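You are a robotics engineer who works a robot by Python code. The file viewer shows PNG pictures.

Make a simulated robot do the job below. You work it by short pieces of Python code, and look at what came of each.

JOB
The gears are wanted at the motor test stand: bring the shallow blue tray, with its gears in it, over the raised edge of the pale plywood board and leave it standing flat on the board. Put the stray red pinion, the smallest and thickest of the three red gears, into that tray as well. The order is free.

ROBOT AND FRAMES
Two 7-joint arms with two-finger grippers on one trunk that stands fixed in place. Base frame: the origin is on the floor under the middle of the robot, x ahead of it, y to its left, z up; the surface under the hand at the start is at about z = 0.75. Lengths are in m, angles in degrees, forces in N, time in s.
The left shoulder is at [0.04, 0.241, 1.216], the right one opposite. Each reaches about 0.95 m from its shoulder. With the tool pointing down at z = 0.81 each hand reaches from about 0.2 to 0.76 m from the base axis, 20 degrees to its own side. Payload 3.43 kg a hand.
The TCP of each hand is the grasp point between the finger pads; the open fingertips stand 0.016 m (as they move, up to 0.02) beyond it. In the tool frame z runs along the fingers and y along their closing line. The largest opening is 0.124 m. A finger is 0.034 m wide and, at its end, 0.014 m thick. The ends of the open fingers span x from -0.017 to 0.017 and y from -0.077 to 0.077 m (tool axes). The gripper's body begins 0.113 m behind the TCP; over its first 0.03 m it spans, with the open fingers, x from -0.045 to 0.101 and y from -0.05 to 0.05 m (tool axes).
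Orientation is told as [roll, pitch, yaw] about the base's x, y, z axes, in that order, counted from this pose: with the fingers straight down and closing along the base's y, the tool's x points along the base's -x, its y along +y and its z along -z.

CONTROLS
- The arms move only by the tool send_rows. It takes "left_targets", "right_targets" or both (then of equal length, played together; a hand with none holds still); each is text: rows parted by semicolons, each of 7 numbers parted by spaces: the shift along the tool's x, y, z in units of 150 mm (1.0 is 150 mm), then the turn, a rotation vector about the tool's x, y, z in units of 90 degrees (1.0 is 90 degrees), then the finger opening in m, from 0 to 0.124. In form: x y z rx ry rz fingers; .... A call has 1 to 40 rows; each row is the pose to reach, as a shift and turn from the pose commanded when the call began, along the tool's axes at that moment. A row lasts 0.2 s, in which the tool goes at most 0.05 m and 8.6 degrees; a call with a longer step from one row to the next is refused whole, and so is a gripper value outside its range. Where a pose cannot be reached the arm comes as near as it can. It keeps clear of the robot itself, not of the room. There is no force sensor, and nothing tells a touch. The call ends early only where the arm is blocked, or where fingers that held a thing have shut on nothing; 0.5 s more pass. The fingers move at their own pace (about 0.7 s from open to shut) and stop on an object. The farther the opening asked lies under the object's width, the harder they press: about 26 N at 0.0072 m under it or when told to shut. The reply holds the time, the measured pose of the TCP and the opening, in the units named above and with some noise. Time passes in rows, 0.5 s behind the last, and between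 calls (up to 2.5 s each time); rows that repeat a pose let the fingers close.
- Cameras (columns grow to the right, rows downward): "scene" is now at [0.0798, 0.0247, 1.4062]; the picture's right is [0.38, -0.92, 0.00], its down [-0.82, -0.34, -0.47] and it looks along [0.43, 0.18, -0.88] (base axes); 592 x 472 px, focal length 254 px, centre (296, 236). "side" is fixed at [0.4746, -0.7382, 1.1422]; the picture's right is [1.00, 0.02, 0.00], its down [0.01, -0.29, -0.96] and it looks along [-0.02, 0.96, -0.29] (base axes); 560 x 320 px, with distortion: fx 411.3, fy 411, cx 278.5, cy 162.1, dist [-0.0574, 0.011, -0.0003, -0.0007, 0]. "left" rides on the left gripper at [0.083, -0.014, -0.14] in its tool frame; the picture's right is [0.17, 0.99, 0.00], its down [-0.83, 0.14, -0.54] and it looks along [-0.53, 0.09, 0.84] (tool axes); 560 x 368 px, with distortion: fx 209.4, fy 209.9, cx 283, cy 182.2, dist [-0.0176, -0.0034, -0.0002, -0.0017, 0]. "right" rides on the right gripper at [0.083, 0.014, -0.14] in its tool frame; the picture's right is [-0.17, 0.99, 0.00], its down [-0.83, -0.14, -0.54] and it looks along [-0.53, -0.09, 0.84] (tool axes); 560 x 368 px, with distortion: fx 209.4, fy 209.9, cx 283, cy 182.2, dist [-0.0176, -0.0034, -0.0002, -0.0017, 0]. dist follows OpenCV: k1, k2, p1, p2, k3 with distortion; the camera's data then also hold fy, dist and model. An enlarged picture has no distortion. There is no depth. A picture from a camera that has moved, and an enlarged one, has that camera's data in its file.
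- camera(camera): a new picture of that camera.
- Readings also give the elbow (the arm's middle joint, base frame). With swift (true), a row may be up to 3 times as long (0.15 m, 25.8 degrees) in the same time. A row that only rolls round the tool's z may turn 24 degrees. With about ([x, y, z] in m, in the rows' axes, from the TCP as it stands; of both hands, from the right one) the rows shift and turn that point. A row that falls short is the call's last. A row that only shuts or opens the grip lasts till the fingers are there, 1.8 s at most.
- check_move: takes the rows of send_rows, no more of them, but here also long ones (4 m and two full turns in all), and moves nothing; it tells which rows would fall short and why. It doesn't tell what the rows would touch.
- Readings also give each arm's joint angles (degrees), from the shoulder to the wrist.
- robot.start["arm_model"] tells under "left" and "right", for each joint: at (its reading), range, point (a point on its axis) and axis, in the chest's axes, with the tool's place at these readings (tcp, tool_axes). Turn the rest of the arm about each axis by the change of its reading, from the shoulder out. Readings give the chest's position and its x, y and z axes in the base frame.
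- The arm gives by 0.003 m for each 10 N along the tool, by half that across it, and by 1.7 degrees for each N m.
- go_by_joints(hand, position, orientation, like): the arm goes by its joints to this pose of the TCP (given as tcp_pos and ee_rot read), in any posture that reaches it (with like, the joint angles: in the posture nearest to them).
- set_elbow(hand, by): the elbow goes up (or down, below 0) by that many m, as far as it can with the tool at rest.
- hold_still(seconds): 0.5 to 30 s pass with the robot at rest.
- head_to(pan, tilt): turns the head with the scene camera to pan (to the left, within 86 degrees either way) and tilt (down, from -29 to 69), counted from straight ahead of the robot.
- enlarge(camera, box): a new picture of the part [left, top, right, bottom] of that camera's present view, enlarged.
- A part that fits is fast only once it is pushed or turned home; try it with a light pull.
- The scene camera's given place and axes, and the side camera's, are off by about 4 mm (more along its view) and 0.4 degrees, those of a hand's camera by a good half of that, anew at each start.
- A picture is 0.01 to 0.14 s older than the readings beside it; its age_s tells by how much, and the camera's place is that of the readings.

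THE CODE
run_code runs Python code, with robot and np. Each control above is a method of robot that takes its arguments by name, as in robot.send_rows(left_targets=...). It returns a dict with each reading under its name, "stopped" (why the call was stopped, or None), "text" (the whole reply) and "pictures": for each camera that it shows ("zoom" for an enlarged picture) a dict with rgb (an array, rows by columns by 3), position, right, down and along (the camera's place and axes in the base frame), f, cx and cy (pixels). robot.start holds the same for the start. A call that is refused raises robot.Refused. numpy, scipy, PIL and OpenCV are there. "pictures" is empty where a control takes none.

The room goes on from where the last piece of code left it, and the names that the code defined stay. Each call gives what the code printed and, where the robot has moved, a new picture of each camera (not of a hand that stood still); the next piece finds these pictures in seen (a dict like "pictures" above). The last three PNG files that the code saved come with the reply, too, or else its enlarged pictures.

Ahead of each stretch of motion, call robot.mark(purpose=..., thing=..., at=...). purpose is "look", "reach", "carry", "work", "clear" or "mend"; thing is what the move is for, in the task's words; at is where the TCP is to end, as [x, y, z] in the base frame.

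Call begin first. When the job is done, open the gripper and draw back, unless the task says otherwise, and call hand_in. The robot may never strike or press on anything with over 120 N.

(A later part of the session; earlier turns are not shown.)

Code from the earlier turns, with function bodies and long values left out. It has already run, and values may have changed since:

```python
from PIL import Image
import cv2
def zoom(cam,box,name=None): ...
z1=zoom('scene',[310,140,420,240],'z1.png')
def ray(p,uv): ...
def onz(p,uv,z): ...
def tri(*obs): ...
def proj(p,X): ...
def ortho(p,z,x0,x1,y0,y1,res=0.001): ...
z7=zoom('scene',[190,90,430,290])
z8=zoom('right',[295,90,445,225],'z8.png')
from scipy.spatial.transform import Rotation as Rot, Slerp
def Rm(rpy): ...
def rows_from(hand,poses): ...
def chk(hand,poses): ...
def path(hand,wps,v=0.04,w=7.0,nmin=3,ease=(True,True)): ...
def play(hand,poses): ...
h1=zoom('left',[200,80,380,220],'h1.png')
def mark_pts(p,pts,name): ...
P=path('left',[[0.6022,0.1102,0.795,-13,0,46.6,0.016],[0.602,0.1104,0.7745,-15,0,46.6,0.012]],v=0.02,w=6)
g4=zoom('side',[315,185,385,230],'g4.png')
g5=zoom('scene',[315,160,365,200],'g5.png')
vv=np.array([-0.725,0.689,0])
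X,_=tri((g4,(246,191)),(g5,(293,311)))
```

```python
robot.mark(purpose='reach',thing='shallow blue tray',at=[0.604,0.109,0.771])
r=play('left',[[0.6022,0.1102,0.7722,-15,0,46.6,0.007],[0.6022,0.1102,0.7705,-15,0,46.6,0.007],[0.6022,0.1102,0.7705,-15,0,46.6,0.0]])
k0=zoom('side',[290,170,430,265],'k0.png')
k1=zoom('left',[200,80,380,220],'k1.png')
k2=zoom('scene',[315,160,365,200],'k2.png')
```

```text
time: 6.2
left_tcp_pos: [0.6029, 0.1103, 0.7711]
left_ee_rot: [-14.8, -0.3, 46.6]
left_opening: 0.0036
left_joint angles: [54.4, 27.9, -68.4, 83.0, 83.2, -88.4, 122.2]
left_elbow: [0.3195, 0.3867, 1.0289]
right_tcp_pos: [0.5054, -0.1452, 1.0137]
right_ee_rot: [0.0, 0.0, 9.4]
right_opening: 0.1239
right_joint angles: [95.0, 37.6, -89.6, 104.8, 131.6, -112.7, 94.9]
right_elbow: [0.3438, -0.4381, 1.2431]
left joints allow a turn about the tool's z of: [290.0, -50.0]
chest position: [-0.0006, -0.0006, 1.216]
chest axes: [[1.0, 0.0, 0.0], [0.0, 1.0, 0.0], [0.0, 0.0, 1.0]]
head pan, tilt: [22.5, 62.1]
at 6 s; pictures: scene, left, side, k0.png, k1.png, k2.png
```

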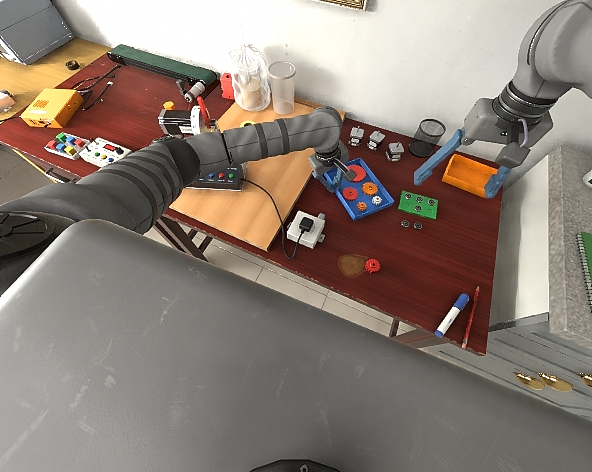

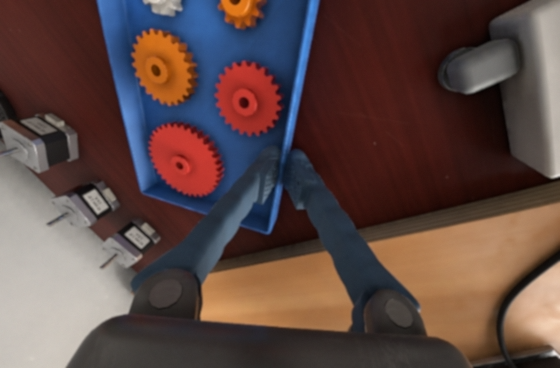

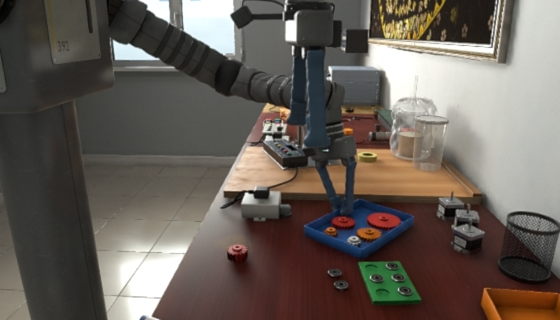

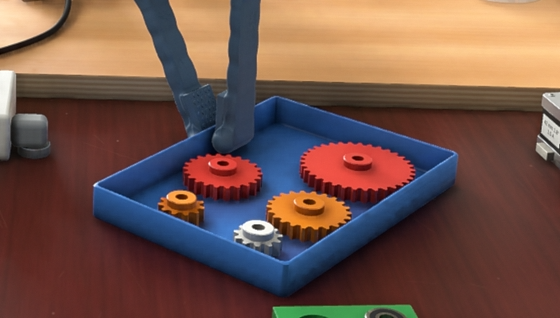

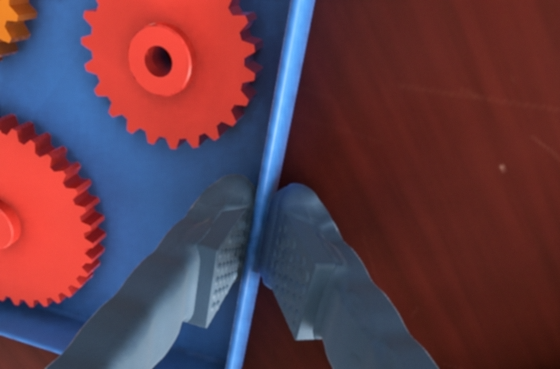

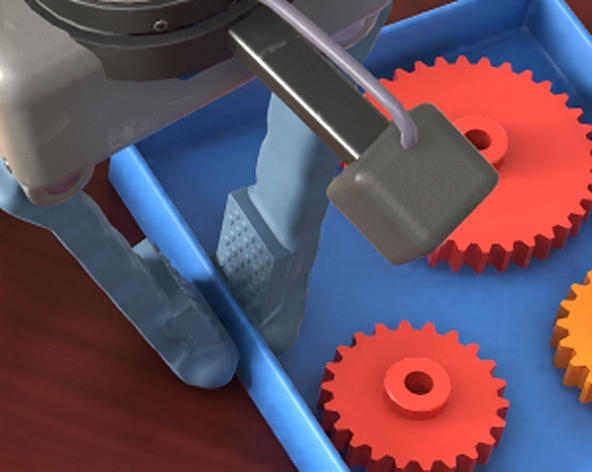

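```python
robot.mark(purpose='carry',thing='shallow blue tray',at=[0.66,0.345,0.79])
P=path('left',[[0.6022,0.1102,0.825,-15,0,46.6,0.0]],v=0.018)
print(P[:,2])
r=play('left',P)
m0=zoom('side',[290,150,430,245],'m0.png')
m1=zoom('scene',[300,120,420,220],'m1.png')
```

```text
[0.7747 0.7847 0.7996 0.8133 0.8218 0.825 ]
time: 7.9
left_tcp_pos: [0.6028, 0.1088, 0.825]
left_ee_rot: [-14.9, -0.2, 46.7]
left_opening: 0.0036
left_joint angles: [58.7, 29.8, -67.9, 88.1, 89.1, -94.7, 127.3]
left_elbow: [0.3264, 0.3952, 1.0517]
right_tcp_pos: [0.5055, -0.1452, 1.0137]
right_ee_rot: [0.0, 0.0, 9.3]
right_opening: 0.1239
right_joint angles: [95.0, 37.6, -89.6, 104.8, 131.6, -112.7, 94.9]
right_elbow: [0.3438, -0.4381, 1.2431]
left joints allow a turn about the tool's z of: [300.0, -40.0]
chest position: [-0.0005, -0.0006, 1.216]
chest axes: [[1.0, 0.0, -0.0001], [0.0, 1.0, 0.0], [0.0001, 0.0, 1.0]]
head pan, tilt: [22.5, 62.1]
at 8 s; pictures: scene, left, side, m0.png, m1.png
```

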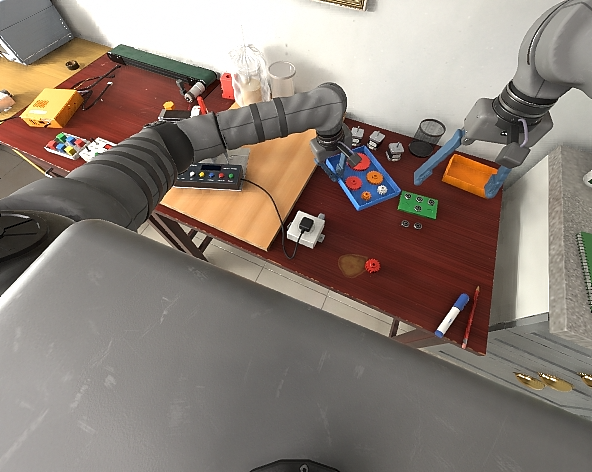

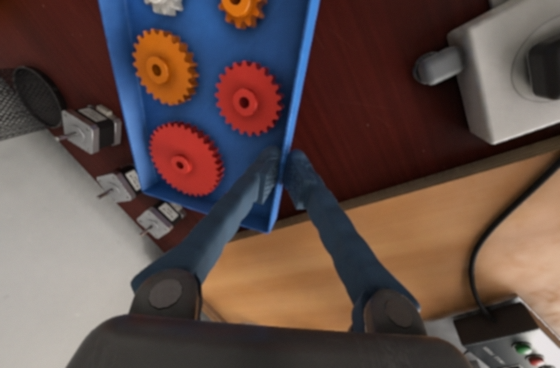

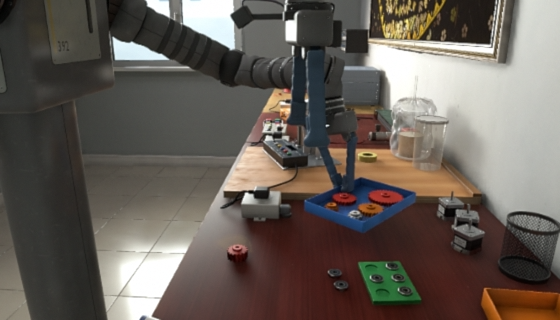

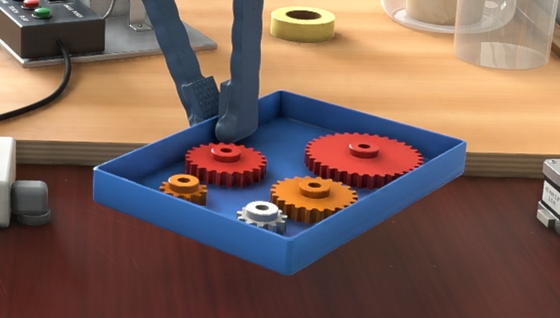

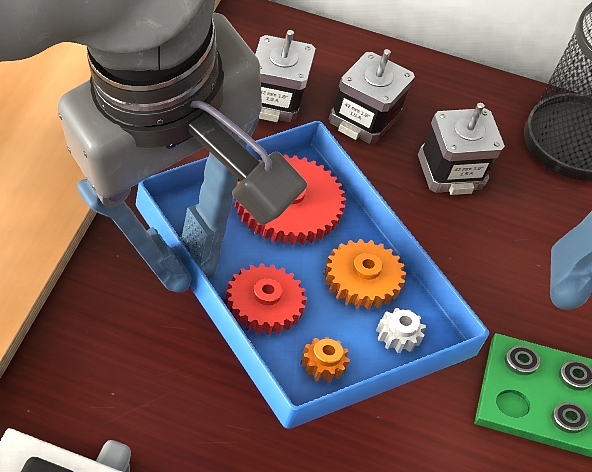

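```python
cs=[]
for n,a,b in [('A',(318,121),(466,141)),('B',(137,183),(280,91)),('C',(289,413),(94,169)),('D',(489,332),(287,241))]:
    X,e=tri((m1,a),(m0,b));print(n,X,e);cs.append(X)
off=np.array([-0.002,0.004,0.005])
tcpf=np.array(r['left_tcp_pos'])+off
def foot(p,yaw):
    Rz=Rot.from_euler('z',yaw-46.6,degrees=True).as_matrix()
    return [np.array(p)+off+Rz@(c-tcpf) for c in cs]
im=ortho(z7,0.772,0.3,0.95,-0.2,0.6)
goal=[0.662,0.343,0.789]
P=path('left',[[0.632,0.23,0.830,-15,0,68,0],[0.659,0.333,0.815,-15,0,85.5,0],[0.662,0.343,0.795,-15,0,87,0]],v=0.028,w=5)
for q in P[::3].tolist()+[P[-1]]:
    F=foot(q[:3],q[5]);pts=np.array([[(0.6-f[1])*1000,(0.95-f[0])*1000] for f in F]).astype(np.int32)
    cv2.polylines(im,[pts],True,(0,0,255),1)
print(np.array(F));print(P)
Image.fromarray(im).save('plan.png')
chk('left',P)
```

```text
A [0.7469 0.0643 0.829 ] [0.0013, 0.0013]
B [0.647  0.1584 0.8288] [0.0012, 0.0012]
C [0.5116 0.0173 0.8279] [0.0015, 0.0015]
D [ 0.6112 -0.0782  0.8287] [0.0007, 0.0007]
[[0.8027 0.4048 0.799 ]
 [0.6657 0.4117 0.7988]
 [0.6539 0.2165 0.7979]
 [0.7918 0.2083 0.7987]]
[[  0.6039   0.1173   0.8258 -15.       0.      47.9023   0.    ]
 [  0.6081   0.1346   0.8275 -15.       0.      51.0549   0.    ]
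 [  0.6144   0.1602   0.829  -15.       0.      55.6581   0.    ]
 [  0.6208   0.1857   0.8297 -15.       0.      60.2143   0.    ]
 [  0.6272   0.2112   0.83   -15.       0.      64.7191   0.    ]
 [  0.6337   0.2367   0.8299 -15.       0.      69.1724   0.    ]
 [  0.6402   0.2622   0.8288 -15.       0.      73.5924   0.    ]
 [  0.6468   0.2876   0.8263 -15.       0.      77.9574   0.    ]
 [  0.6534   0.3127   0.8218 -15.       0.      82.2024   0.    ]
 [  0.6595   0.3347   0.8137 -15.       0.      85.7628   0.    ]
 [  0.6614   0.3412   0.8003 -15.       0.      86.7373   0.    ]
 [  0.662    0.343    0.795  -15.       0.      87.       0.    ]]
every row is in reach
at 8 s; pictures: scene, side, plan.png
```

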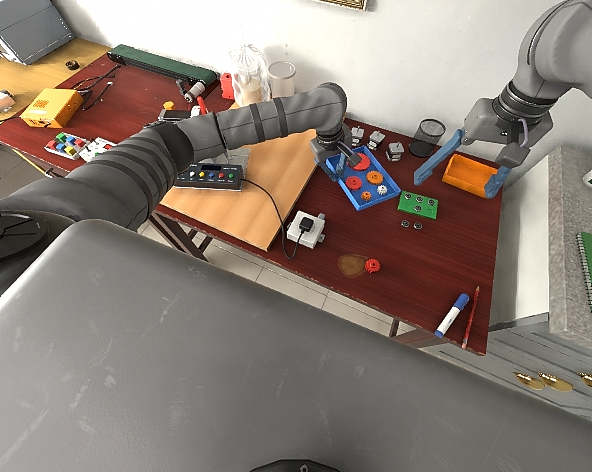

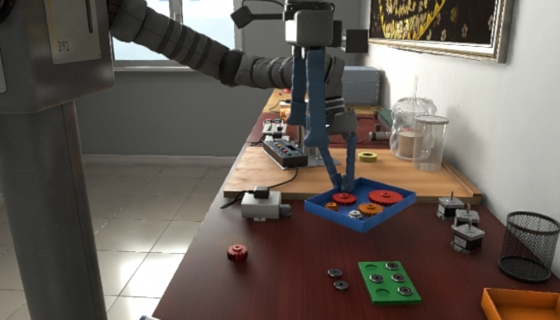

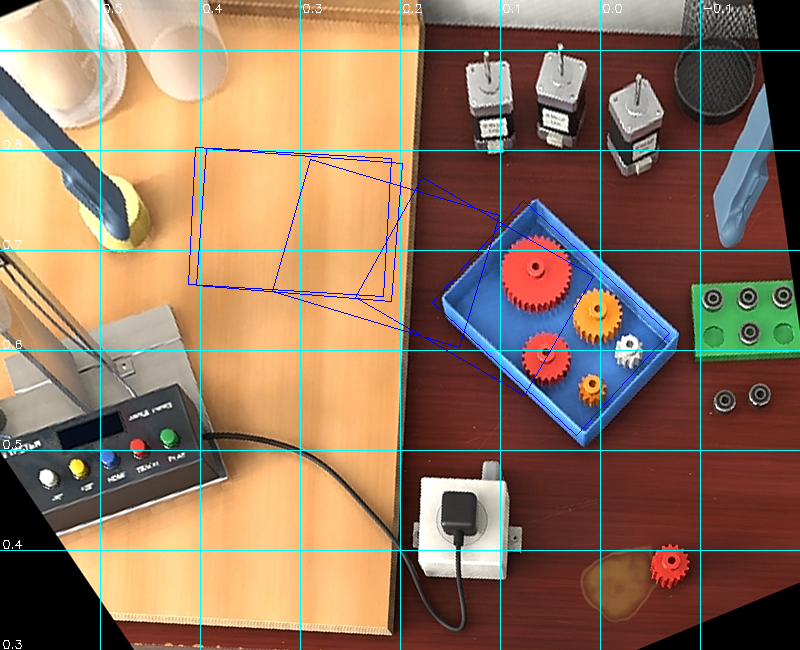

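```python
robot.mark(purpose='carry',thing='shallow blue tray',at=[0.662,0.347,0.7885])
P=path('left',[[0.632,0.232,0.830,-15,0,68,0],[0.659,0.337,0.815,-15,0,85.5,0],[0.662,0.347,0.797,-15,0,87,0],[0.662,0.347,0.7885,-15,0,87,0]],v=0.028,w=5)
r=play('left',P)
n0=zoom('side',[330,140,450,210],'n0.png')
n1=zoom('scene',[230,90,350,190],'n1.png')
n2=zoom('left',[200,80,380,220],'n2.png')
```

```text
time: 10.7
left_tcp_pos: [0.6624, 0.3472, 0.7889]
left_ee_rot: [-15.3, -0.1, 86.9]
left_opening: 0.0036
left_joint angles: [54.8, 41.9, -60.6, 73.0, 83.4, -86.0, 138.3]
left_elbow: [0.2863, 0.4677, 1.0624]
right_tcp_pos: [0.5054, -0.1451, 1.0137]
right_ee_rot: [0.0, 0.0, 9.4]
right_opening: 0.1239
right_joint angles: [95.0, 37.6, -89.6, 104.8, 131.6, -112.7, 94.9]
right_elbow: [0.3438, -0.4381, 1.2431]
left joints allow a turn about the tool's z of: [310.0, -30.0]
chest position: [-0.0005, -0.0005, 1.216]
chest axes: [[1.0, 0.0, -0.0001], [0.0, 1.0, -0.0001], [0.0001, 0.0001, 1.0]]
head pan, tilt: [22.5, 62.1]
at 11 s; pictures: scene, left, side, n0.png, n1.png, n2.png
```

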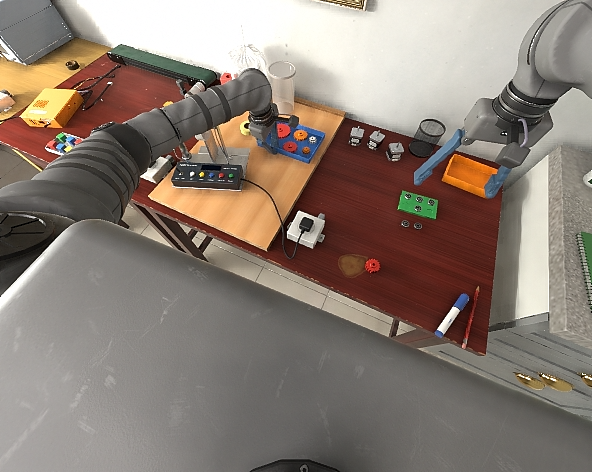

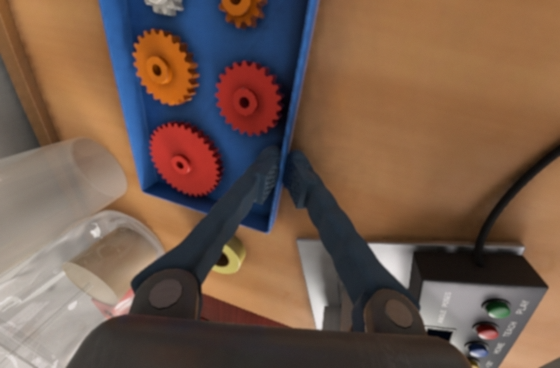

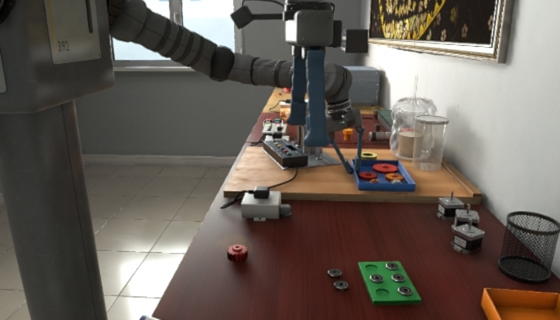

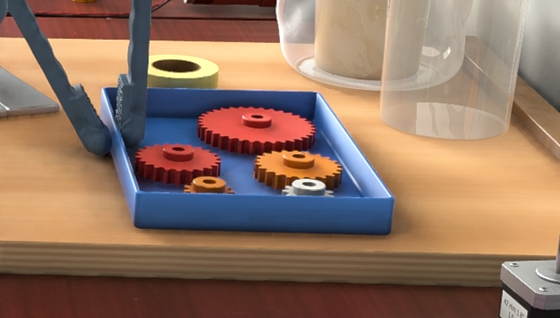

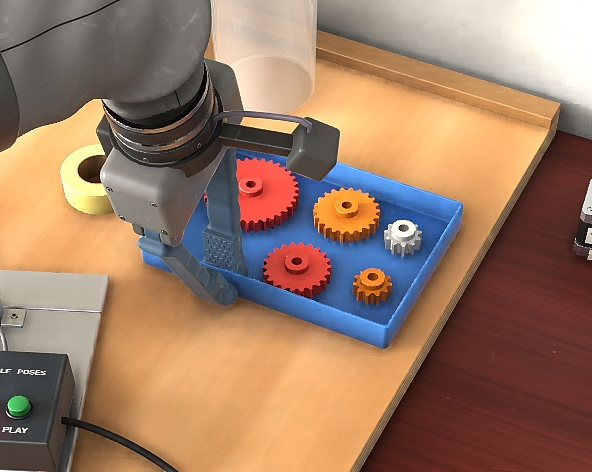

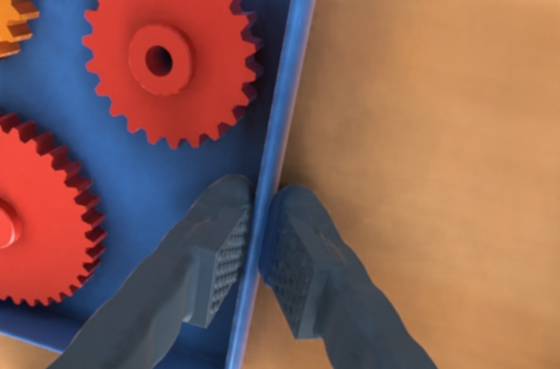

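```python
print('C',*tri((n1,(386,328)),(n0,(134,194))),'D',*tri((n1,(462,203)),(n0,(393,197))))
robot.mark(purpose='clear',thing='shallow blue tray',at=[0.658,0.345,0.84])
r=play('left',[[0.662,0.347,0.7893,-15,0,87,0.012],[0.662,0.347,0.790,-15,0,87,0.013]])
P=path('left',[[0.660,0.347,0.825,-14,0,86,0.014],[0.62,0.305,0.875,-10,0,72,0.02],[0.45,0.08,0.885,-2,0,22,0.052],[0.395,-0.06,0.85,0,0,-1,0.06],[0.390,-0.0755,0.82,0,0,-3,0.06]],v=0.042,w=7.5)
print(P)
chk('left',P.tolist()+[[0.390,-0.0755,0.772,0,0,-3,0.06]])
```

```text
C [0.6543 0.2167 0.7948] [0.0, 0.0] D [0.7924 0.2098 0.7955] [0.0013, 0.0013]
time: 11.7
left_tcp_pos: [0.6627, 0.3469, 0.7894]
left_ee_rot: [-14.9, 0.1, 86.9]
left_opening: 0.0121
left_joint angles: [55.0, 41.6, -60.6, 72.4, 84.0, -86.4, 138.0]
left_elbow: [0.2876, 0.4639, 1.0607]
right_tcp_pos: [0.5053, -0.1451, 1.0137]
right_ee_rot: [0.0, 0.0, 9.4]
right_opening: 0.1239
right_joint angles: [95.0, 37.6, -89.6, 104.8, 131.6, -112.7, 94.9]
right_elbow: [0.3438, -0.4381, 1.2431]
left joints allow a turn about the tool's z of: [310.0, -30.0]
chest position: [-0.0006, -0.0006, 1.216]
chest axes: [[1.0, 0.0, 0.0], [0.0, 1.0, 0.0], [0.0, 0.0, 1.0]]
head pan, tilt: [22.5, 62.1]
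[[  0.6618   0.347    0.8016 -14.746    0.      86.8829   0.0132]
 [  0.6592   0.3466   0.8295 -13.7895   0.      85.6547   0.0142]
 [  0.6416   0.329    0.8605 -11.7578   0.      79.3039   0.0169]
 [  0.6204   0.3055   0.8749 -10.0296   0.      72.1359   0.0199]
 [  0.5972   0.2791   0.8779  -8.5311   0.      64.9164   0.0239]
 [  0.572    0.2501   0.8803  -7.1588   0.      57.6716   0.0287]
 [  0.5458   0.2189   0.8821  -5.901    0.      50.4166   0.0338]
 [  0.5201   0.1866   0.8834  -4.7762   0.      43.3309   0.0389]
 [  0.4955   0.1535   0.8843  -3.7716   0.      36.398    0.0437]
 [  0.4725   0.1192   0.8848  -2.8713   0.      29.5313   0.0481]
 [  0.4518   0.0835   0.885   -2.0707   0.      22.656    0.0517]
 [  0.4344   0.0462   0.8828  -1.359    0.      15.9091   0.0546]
 [  0.4192   0.0083   0.8763  -0.7279   0.       9.5239   0.0571]
 [  0.4056  -0.0291   0.8655  -0.2205   0.       3.5544   0.0591]
 [  0.3945  -0.0615   0.8487   0.       0.      -1.2077   0.06  ]
 [  0.3909  -0.0724   0.8282   0.       0.      -2.635    0.06  ]
 [  0.39    -0.0755   0.82     0.       0.      -3.       0.06  ]]
every row is in reach
at 12 s; pictures: scene, left, side
```

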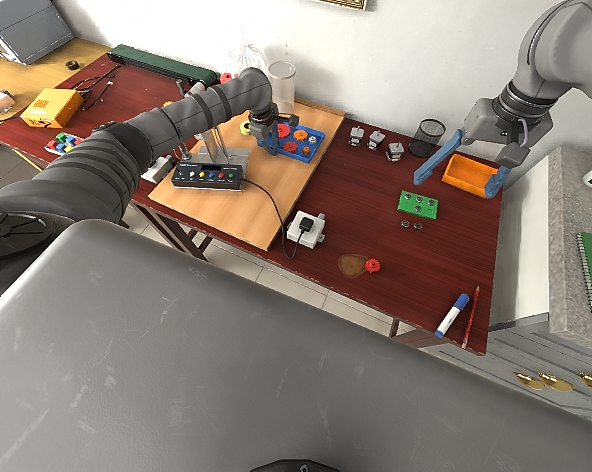

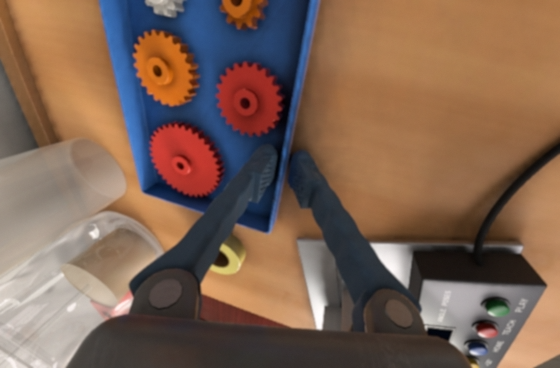

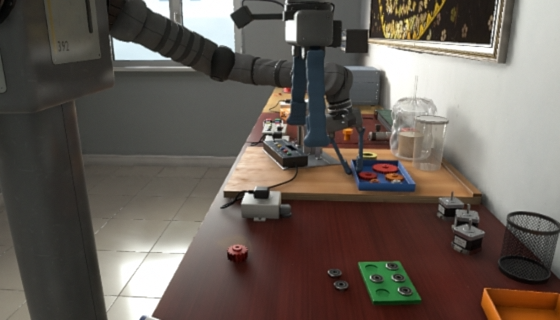

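```python
robot.mark(purpose='reach',thing='stray red pinion',at=[0.390,-0.0755,0.772])
r=play('left',P)
p0=zoom('left',[200,80,380,220],'p0.png')
p1=zoom('side',[195,195,285,270],'p1.png')
p2=zoom('scene',[245,105,335,175],'p2.png')
p3=zoom('side',[345,150,425,200])
```

```text
time: 15.6
left_tcp_pos: [0.3907, -0.0785, 0.8206]
left_ee_rot: [0.1, -0.1, -3.1]
left_opening: 0.0588
left_joint angles: [59.7, 6.5, -82.6, 100.0, 102.5, -121.7, 128.1]
left_elbow: [0.3584, 0.2519, 1.0353]
right_tcp_pos: [0.5054, -0.1452, 1.0137]
right_ee_rot: [0.0, 0.0, 9.4]
right_opening: 0.1239
right_joint angles: [95.0, 37.6, -89.6, 104.8, 131.6, -112.7, 94.9]
right_elbow: [0.3438, -0.4381, 1.2431]
left joints allow a turn about the tool's z of: [310.0, -50.0]
chest position: [-0.0006, -0.0006, 1.216]
chest axes: [[1.0, 0.0, 0.0], [0.0, 1.0, 0.0], [0.0, 0.0, 1.0]]
head pan, tilt: [22.5, 62.1]
at 16 s; pictures: scene, left, side, p0.png, p1.png, p2.png
```

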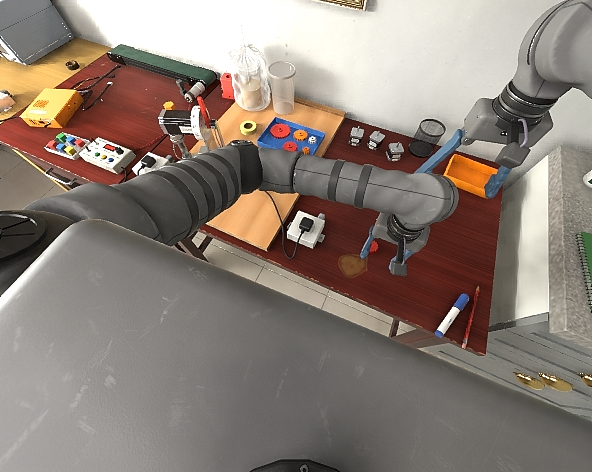

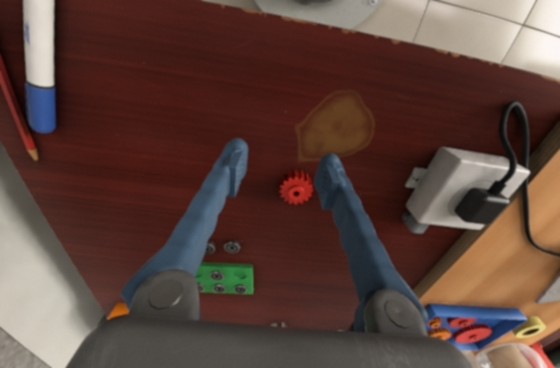

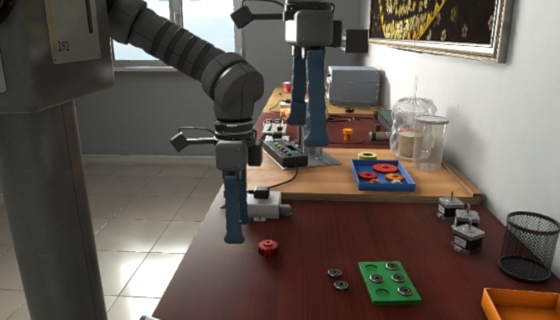

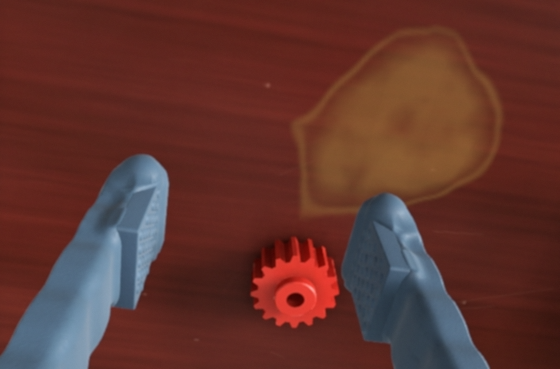

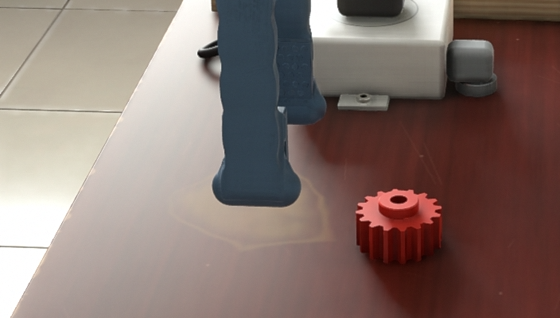

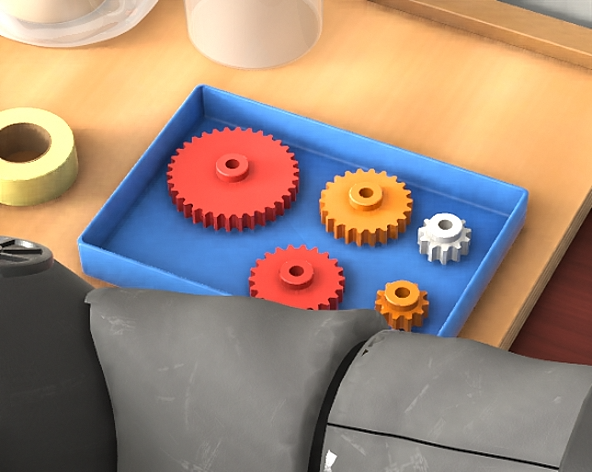

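```python
print(onz(p1,(398,199),0.7744), onz(p0,(295,299),0.7695), *tri((p1,(398,199)),(p0,(295,299))))
q0=zoom('scene',[350,225,410,275],'q0.png')
q1=zoom('left',[260,160,335,215],'q1.png')
Image.fromarray(p3['rgb']).save('p3.png')
```

```text
[ 0.4424 -0.0527  0.7744] [ 0.4426 -0.0581  0.7695] [ 0.441  -0.058   0.7755] [0.0023, 0.0023]
at 16 s; pictures: q0.png, q1.png, p3.png
```

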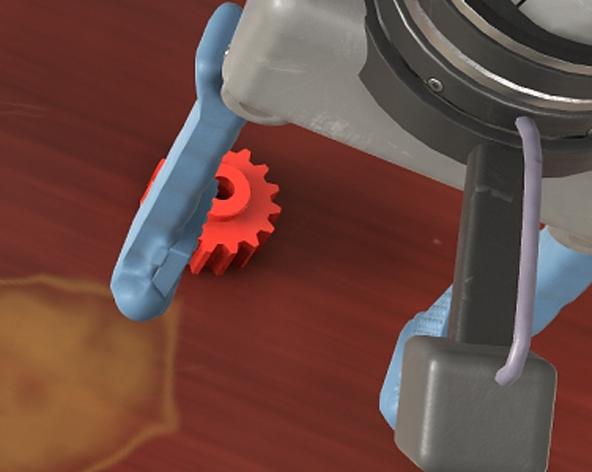

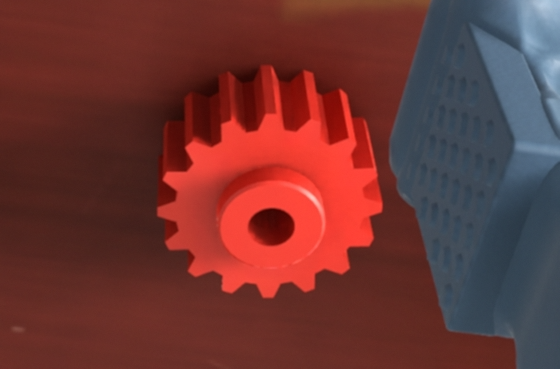

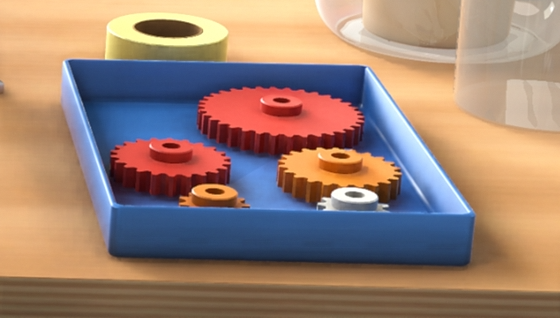

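```python
print('pinion',onz(q1,(271,227),0.7695),*tri((p1,(398,199)),(q0,(222,187))))
o,d=ray(p1,(257,206));print('near tip',o+d*(-0.111-o[1])/d[1])
T={}
for n,a,b in [('A',(201,86),(366,66)),('B',(79,241),(65,61)),('D',(527,191),(473,213)),('big',(233,164),(282,100)),('red',(297,270),(171,145)),('or',(366,193),(340,155))]:
    T[n],e=tri((p2,a),(p3,b));print(n,T[n],e)
uu=(T['A']-T['D'])[:2];uu/=np.linalg.norm(uu);vv2=np.array([-uu[1],uu[0]]);print(uu,np.degrees(np.arctan2(uu[1],uu[0])))
rb=np.linalg.norm(onz(p3,(197,108),0.788)-onz(p3,(365,110),0.788))/2;rr_=np.linalg.norm(onz(p3,(110,156),0.788)-onz(p3,(231,157),0.788))/2;print(rb,rr_)
def clear_pts(X,wall_extra=0):
    a=np.linalg.norm(X-T['big'][:2],axis=-1)-rb;b=np.linalg.norm(X-T['red'][:2],axis=-1)-rr_
    c=(T['B'][:2]-X)@uu-0.002-wall_extra;d=(T['B'][:2]-X)@vv2-0.002-wall_extra
    return np.minimum(np.minimum(a,b),np.minimum(c,d))
for yaw in range(-40,60,5):
    ey=np.array([-np.sin(np.radians(yaw)),np.cos(np.radians(yaw))]);ex=np.array([ey[1],-ey[0]])
    G=np.stack(np.meshgrid(np.arange(0.67,0.72,0.0005),np.arange(0.33,0.40,0.0005)),-1).reshape(-1,2)
    c=clear_pts(G)-0.019
    for s in(1,-1):
        for t in np.linspace(-0.0105,0.0105,5):
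            c=np.minimum(c,clear_pts(G+s*0.026*ey+t*ex,0.002)-0.007)
    i=c.argmax();print(yaw,G[i],round(c[i],4))
```

```text
pinion [ 0.4432 -0.0579  0.7695] [ 0.4429 -0.0528  0.7748] [0.0005, 0.0005]
near tip [ 0.3879 -0.111   0.802 ]
A [0.8018 0.4036 0.7957] [0.0015, 0.0015]
B [0.6663 0.4109 0.796 ] [0.0006, 0.0006]
D [0.7923 0.2099 0.7953] [0.0015, 0.0015]
big [0.7548 0.3635 0.7922] [0.0012, 0.0012]
red [0.694  0.3003 0.7924] [0.0008, 0.0008]
or [0.7617 0.2893 0.7918] [0.0012, 0.0012]
[0.0489 0.9988] 87.19801765390055
0.0370352656927187 0.02533545768292172
-40 [0.6965 0.374 ] -0.0031
-35 [0.6965 0.3725] -0.0017
-30 [0.6965 0.3705] -0.0005
-25 [0.696  0.3685] 0.0012
-20 [0.696  0.3675] 0.0029
-15 [0.695 0.367] 0.0038
-10 [0.694  0.3665] 0.0048
-5 [0.6925 0.365 ] 0.0059
0 [0.693 0.366] 0.0058
5 [0.694  0.3665] 0.0048
10 [0.695  0.3665] 0.0038
15 [0.696 0.365] 0.0028
20 [0.6965 0.362 ] 0.0013
25 [0.6965 0.3605] -0.0003
30 [0.6965 0.3585] -0.0016
35 [0.6965 0.356 ] -0.0026
40 [0.6965 0.3535] -0.0035
45 [0.708 0.34 ] -0.0038
50 [0.7055 0.339 ] -0.004
55 [0.702  0.3395] -0.0045
at 16 s; pictures: none, as the robot has not moved
```

```python
P=path('left',[[0.431,-0.060,0.806,0,-8.5,-3,0.06],[0.4408,-0.057,0.7755,0,-10,-3,0.058]],v=0.025,w=5)
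print(P)
robot.mark(purpose='reach',thing='stray red pinion',at=[0.441,-0.057,0.7755])
r=play('left',P)
s0=zoom('left',[200,80,380,220],'s0.png')
s1=zoom('side',[230,215,310,270],'s1.png')
print(onz(s0,(280,200),0.7695))
```

```text
[[  0.3956  -0.0733   0.8198   0.      -1.2162  -3.       0.06  ]
 [  0.4092  -0.068    0.8176   0.      -4.1325  -3.       0.06  ]
 [  0.4278  -0.0611   0.8089   0.      -7.9288  -3.       0.06  ]
 [  0.4379  -0.0578   0.7922   0.      -9.612   -3.       0.0592]
 [  0.4404  -0.0571   0.7801   0.      -9.9698  -3.       0.0583]
 [  0.4408  -0.057    0.7755   0.     -10.      -3.       0.058 ]]
time: 17.3
left_tcp_pos: [0.4429, -0.0586, 0.7758]
left_ee_rot: [-0.1, -9.9, -3.0]
left_opening: 0.0588
left_joint angles: [53.6, 9.6, -81.6, 97.8, 82.9, -115.1, 118.1]
left_elbow: [0.3361, 0.2716, 1.0027]
right_tcp_pos: [0.5054, -0.1452, 1.0137]
right_ee_rot: [0.0, 0.0, 9.4]
right_opening: 0.1239
right_joint angles: [95.0, 37.6, -89.6, 104.8, 131.6, -112.7, 94.9]
right_elbow: [0.3438, -0.4381, 1.2431]
left joints allow a turn about the tool's z of: [290.0, -70.0]
chest position: [-0.0006, -0.0006, 1.216]
chest axes: [[1.0, 0.0, 0.0], [0.0, 1.0, 0.0], [0.0, 0.0, 1.0]]
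head pan, tilt: [22.5, 62.1]
[ 0.426  -0.0552  0.7695]
at 17 s; pictures: scene, left, side, s0.png, s1.png
```

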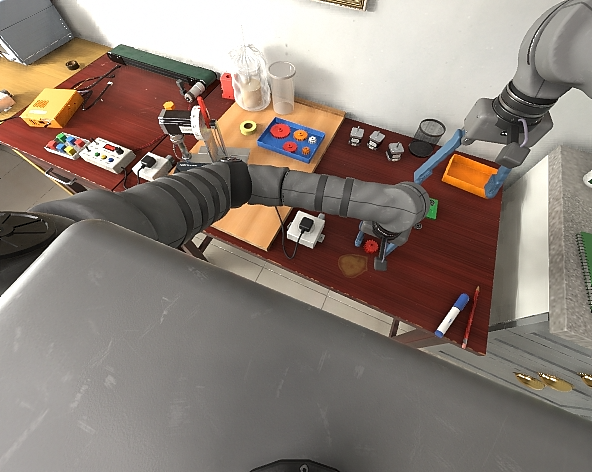

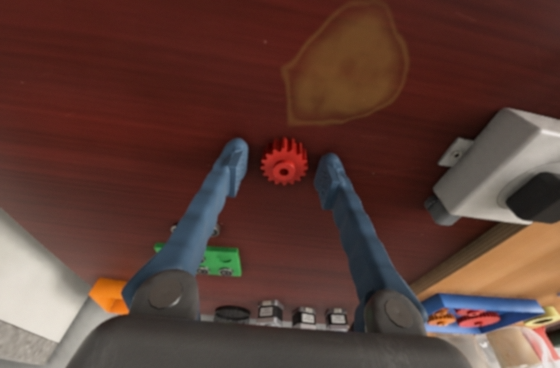

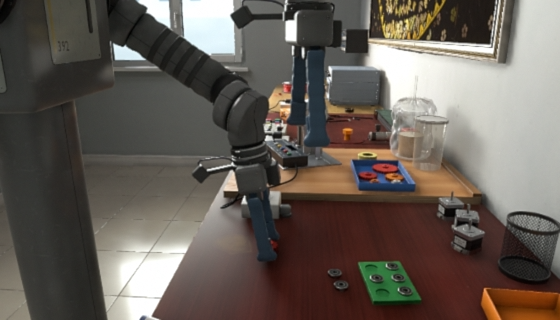

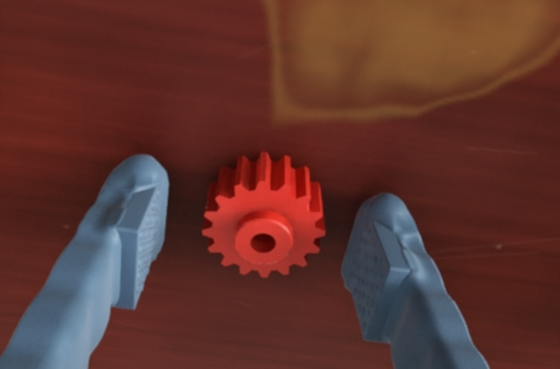

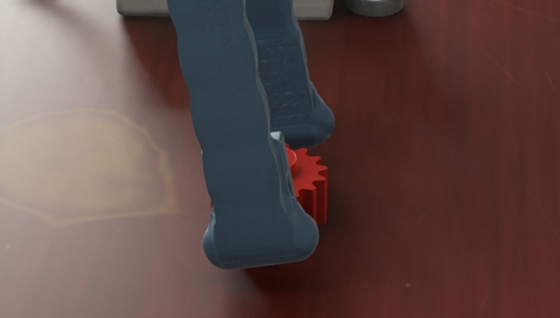

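```python
o,d=ray(s1,(224,268));print('near tip',o+d*(-0.090-o[1])/d[1]);print(onz(s0,(263,242),0.7715))
r=play('left',[[0.4408,-0.057,0.7755,0,-10,-3,0.029]])
s2=zoom('left',[200,80,380,220],'s2.png')
s3=zoom('side',[230,215,310,270],'s3.png')
P=path('left',[[0.439,-0.053,0.805,0,-10,-3,0.029],[0.46,0.03,0.865,0,-10,-3,0.029],[0.60,0.23,0.88,0,-10,-3,0.029],[0.683,0.349,0.86,0,-10,-3,0.029],[0.691,0.361,0.835,0,-10,-3,0.029]],v=0.04)
print(P);chk('left',P.tolist()+[[0.691,0.361,0.797,0,-10,-3,0.029]])
```

```text
near tip [ 0.4302 -0.09    0.7556]
[ 0.4405 -0.0583  0.7715]
time: 18.3
left_tcp_pos: [0.4429, -0.0585, 0.7756]
left_ee_rot: [-0.1, -9.9, -3.0]
left_opening: 0.0358
left_joint angles: [53.6, 9.6, -81.6, 97.8, 82.9, -115.0, 118.1]
left_elbow: [0.3361, 0.2716, 1.0027]
right_tcp_pos: [0.5054, -0.1452, 1.0137]
right_ee_rot: [0.0, 0.0, 9.4]
right_opening: 0.1239
right_joint angles: [95.0, 37.6, -89.6, 104.8, 131.6, -112.7, 94.9]
right_elbow: [0.3438, -0.4381, 1.2431]
left joints allow a turn about the tool's z of: [290.0, -70.0]
chest position: [-0.0006, -0.0006, 1.216]
chest axes: [[1.0, 0.0, 0.0], [0.0, 1.0, 0.0], [0.0, 0.0, 1.0]]
head pan, tilt: [22.5, 62.1]
[[  0.4398  -0.0564   0.7861   0.     -10.      -3.       0.029 ]
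 [  0.4392  -0.0506   0.8113   0.     -10.      -3.       0.029 ]
 [  0.4444  -0.0253   0.8391   0.     -10.      -3.       0.029 ]
 [  0.4528   0.0068   0.8578   0.     -10.      -3.       0.029 ]
 [  0.4646   0.0418   0.8668   0.     -10.      -3.       0.029 ]
 [  0.4823   0.0754   0.8711   0.     -10.      -3.       0.029 ]
 [  0.5037   0.1068   0.8744   0.     -10.      -3.       0.029 ]
 [  0.527    0.1371   0.8768   0.     -10.      -3.       0.029 ]
 [  0.551    0.1667   0.8785   0.     -10.      -3.       0.029 ]
 [  0.575    0.1965   0.8796   0.     -10.      -3.       0.029 ]
 [  0.5979   0.227    0.88     0.     -10.      -3.       0.029 ]
 [  0.6198   0.2583   0.8791   0.     -10.      -3.       0.029 ]
 [  0.6417   0.2895   0.876    0.     -10.      -3.       0.029 ]
 [  0.6634   0.3205   0.8702   0.     -10.      -3.       0.029 ]
 [  0.6826   0.3485   0.8603   0.     -10.      -3.       0.029 ]
 [  0.6893   0.3584   0.8426   0.     -10.      -3.       0.029 ]
 [  0.691    0.361    0.835    0.     -10.      -3.       0.029 ]]
every row is in reach
at 18 s; pictures: scene, left, side, s2.png, s3.png
```

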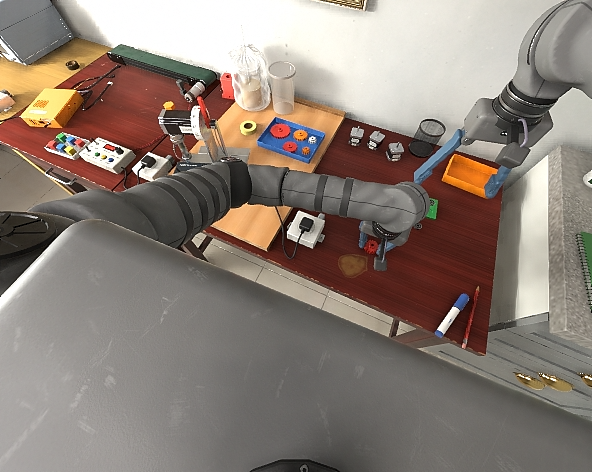

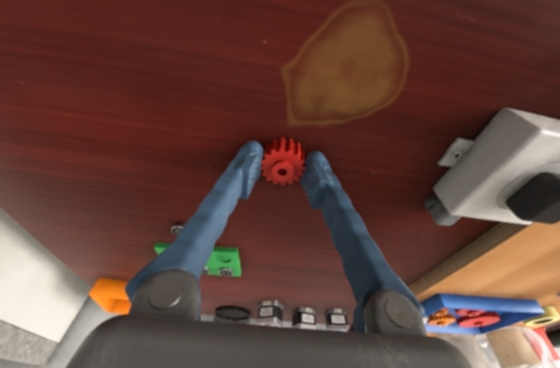

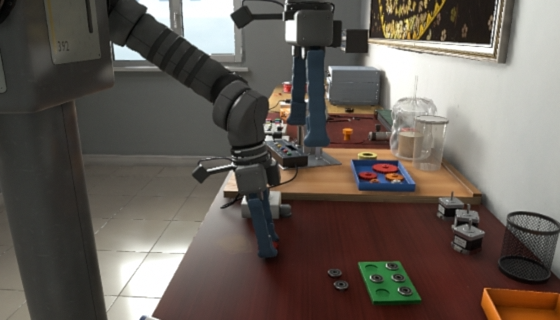

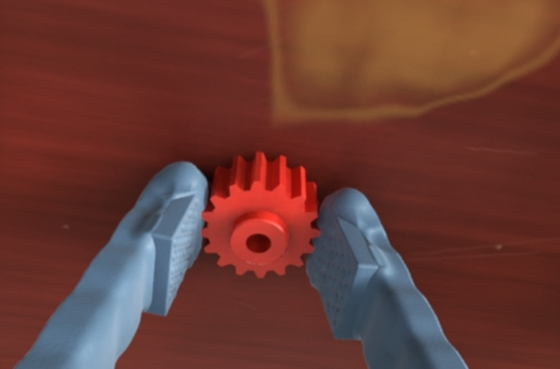

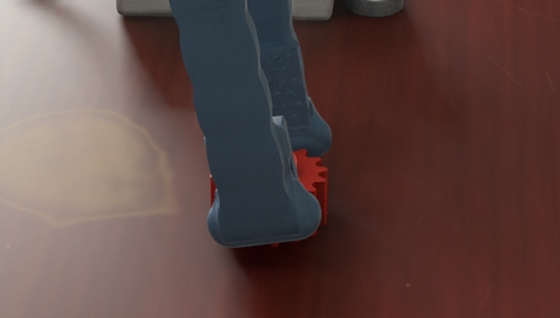

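```python
robot.mark(purpose='carry',thing='stray red pinion',at=[0.692,0.361,0.798])
r=play('left',P)
t0=zoom('left',[190,80,390,230],'t0.png')
t1=zoom('side',[335,125,425,195],'t1.png')
t2=zoom('scene',[245,100,335,170],'t2.png')
```

```text
time: 22.2
left_tcp_pos: [0.6933, 0.3599, 0.8352]
left_ee_rot: [-0.1, -9.9, -3.0]
left_opening: 0.0358
left_joint angles: [60.6, 35.1, -54.0, 59.9, 89.0, -99.6, 44.4]
left_elbow: [0.3206, 0.4334, 1.0758]
right_tcp_pos: [0.5054, -0.1451, 1.0137]
right_ee_rot: [0.0, 0.0, 9.4]
right_opening: 0.1239
right_joint angles: [95.0, 37.6, -89.6, 104.8, 131.6, -112.7, 94.9]
right_elbow: [0.3438, -0.4381, 1.2431]
left joints allow a turn about the tool's z of: [210.0, -120.0]
chest position: [-0.0006, -0.0006, 1.216]
chest axes: [[1.0, 0.0, 0.0], [0.0, 1.0, 0.0], [0.0, 0.0, 1.0]]
head pan, tilt: [22.5, 62.1]
at 22 s; pictures: scene, left, side, t0.png, t1.png, t2.png
```

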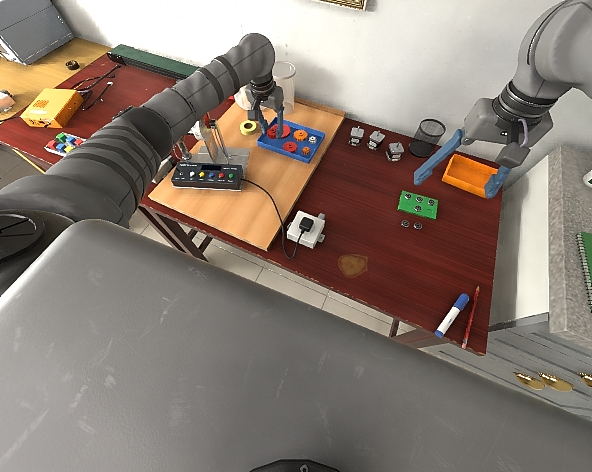

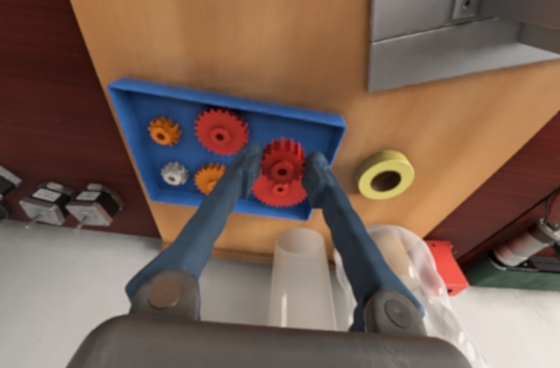

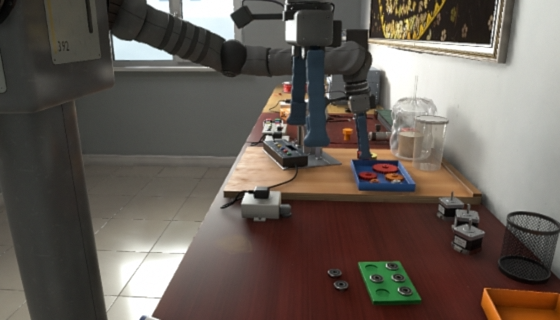

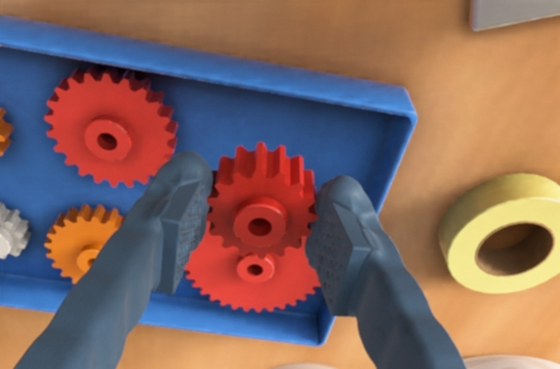

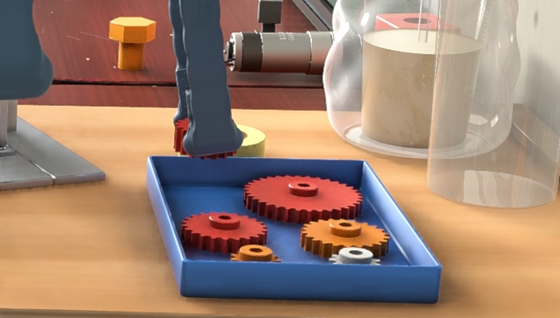

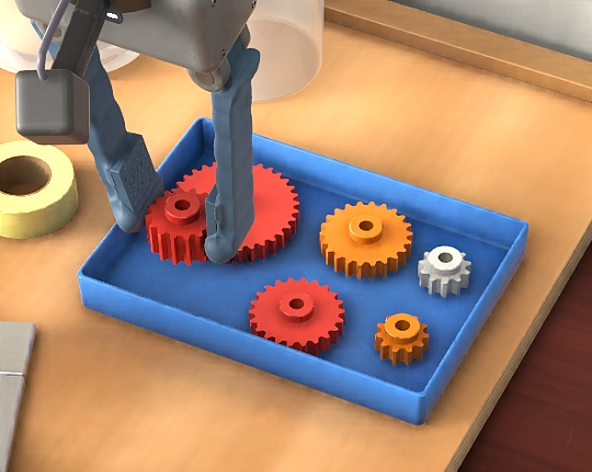

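```python
for z in (0.834,0.837): print('fixed',z,onz(t2,(183,205),z))
o,d=ray(t1,(174,135));print('left edge',o+d*(0.365-o[1])/d[1])
o,d=ray(t1,(210,159));print('bottom front',o+d*(0.346-o[1])/d[1])
o,d=ray(t1,(225,252));print('red gear bottom front',o+d*(0.3003-0.025-o[1])/d[1])
o,d=ray(t1,(305,222));print('big gear bottom front',o+d*(0.3635-0.037-o[1])/d[1])
for dz in (0,0.002):
    pin=onz(t0,(260,228),0.8295+dz)
    print('hand pinion',pin)
    for n,uv,z in [('B',(413,117),0.7885),('red',(107,141),0.785),('big',(256,270),0.785)]:
        X=onz(t0,uv,z+dz);print(n,X,'-> pinion in fixed',(pin-X+T[n])[:2])
```

```text
fixed 0.834 [0.6922 0.3604 0.834 ]
fixed 0.837 [0.689  0.3586 0.837 ]
left edge [0.6735 0.365  0.8245]
bottom front [0.6928 0.346  0.8149]
red gear bottom front [0.6907 0.2753 0.7801]
big gear bottom front [0.7484 0.3265 0.7814]
hand pinion [0.6948 0.3586 0.8295]
B [0.6692 0.4104 0.7885] -> pinion in fixed [0.6918 0.3591]
red [0.696 0.297 0.785] -> pinion in fixed [0.6928 0.3619]
big [0.7583 0.3623 0.785 ] -> pinion in fixed [0.6913 0.3599]
hand pinion [0.6931 0.3585 0.8315]
B [0.6683 0.4097 0.7905] -> pinion in fixed [0.6911 0.3597]
red [0.6947 0.2976 0.787 ] -> pinion in fixed [0.6924 0.3612]
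big [0.7563 0.3621 0.787 ] -> pinion in fixed [0.6916 0.3599]
at 22 s; pictures: none, as the robot has not moved
```

```python
robot.mark(purpose='carry',thing='stray red pinion',at=[0.693,0.365,0.7975])
P=path('left',[[0.6915,0.365,0.818,0,-10,-3,0.029],[0.6915,0.3652,0.7975,0,-10,-3,0.029]],v=0.016)
r=play('left',P)
u0=zoom('left',[190,80,390,230],'u0.png')
u1=zoom('side',[335,135,425,195],'u1.png')
u2=zoom('scene',[245,105,335,175],'u2.png')
```

```text
time: 23.5
left_tcp_pos: [0.6913, 0.3631, 0.799]
left_ee_rot: [-0.2, -10.0, -3.0]
left_opening: 0.0358
left_joint angles: [58.4, 33.6, -54.0, 55.9, 85.7, -94.1, 39.9]
left_elbow: [0.3204, 0.4197, 1.062]
right_tcp_pos: [0.5053, -0.1452, 1.0138]
right_ee_rot: [0.0, 0.0, 9.4]
right_opening: 0.1239
right_joint angles: [95.0, 37.6, -89.6, 104.8, 131.6, -112.7, 94.9]
right_elbow: [0.3438, -0.4381, 1.2431]
left joints allow a turn about the tool's z of: [210.0, -130.0]
chest position: [-0.0008, -0.0007, 1.216]
chest axes: [[1.0, 0.0, 0.0002], [0.0, 1.0, 0.0001], [-0.0002, -0.0001, 1.0]]
head pan, tilt: [22.5, 62.1]
at 24 s; pictures: scene, left, side, u0.png, u1.png, u2.png
```

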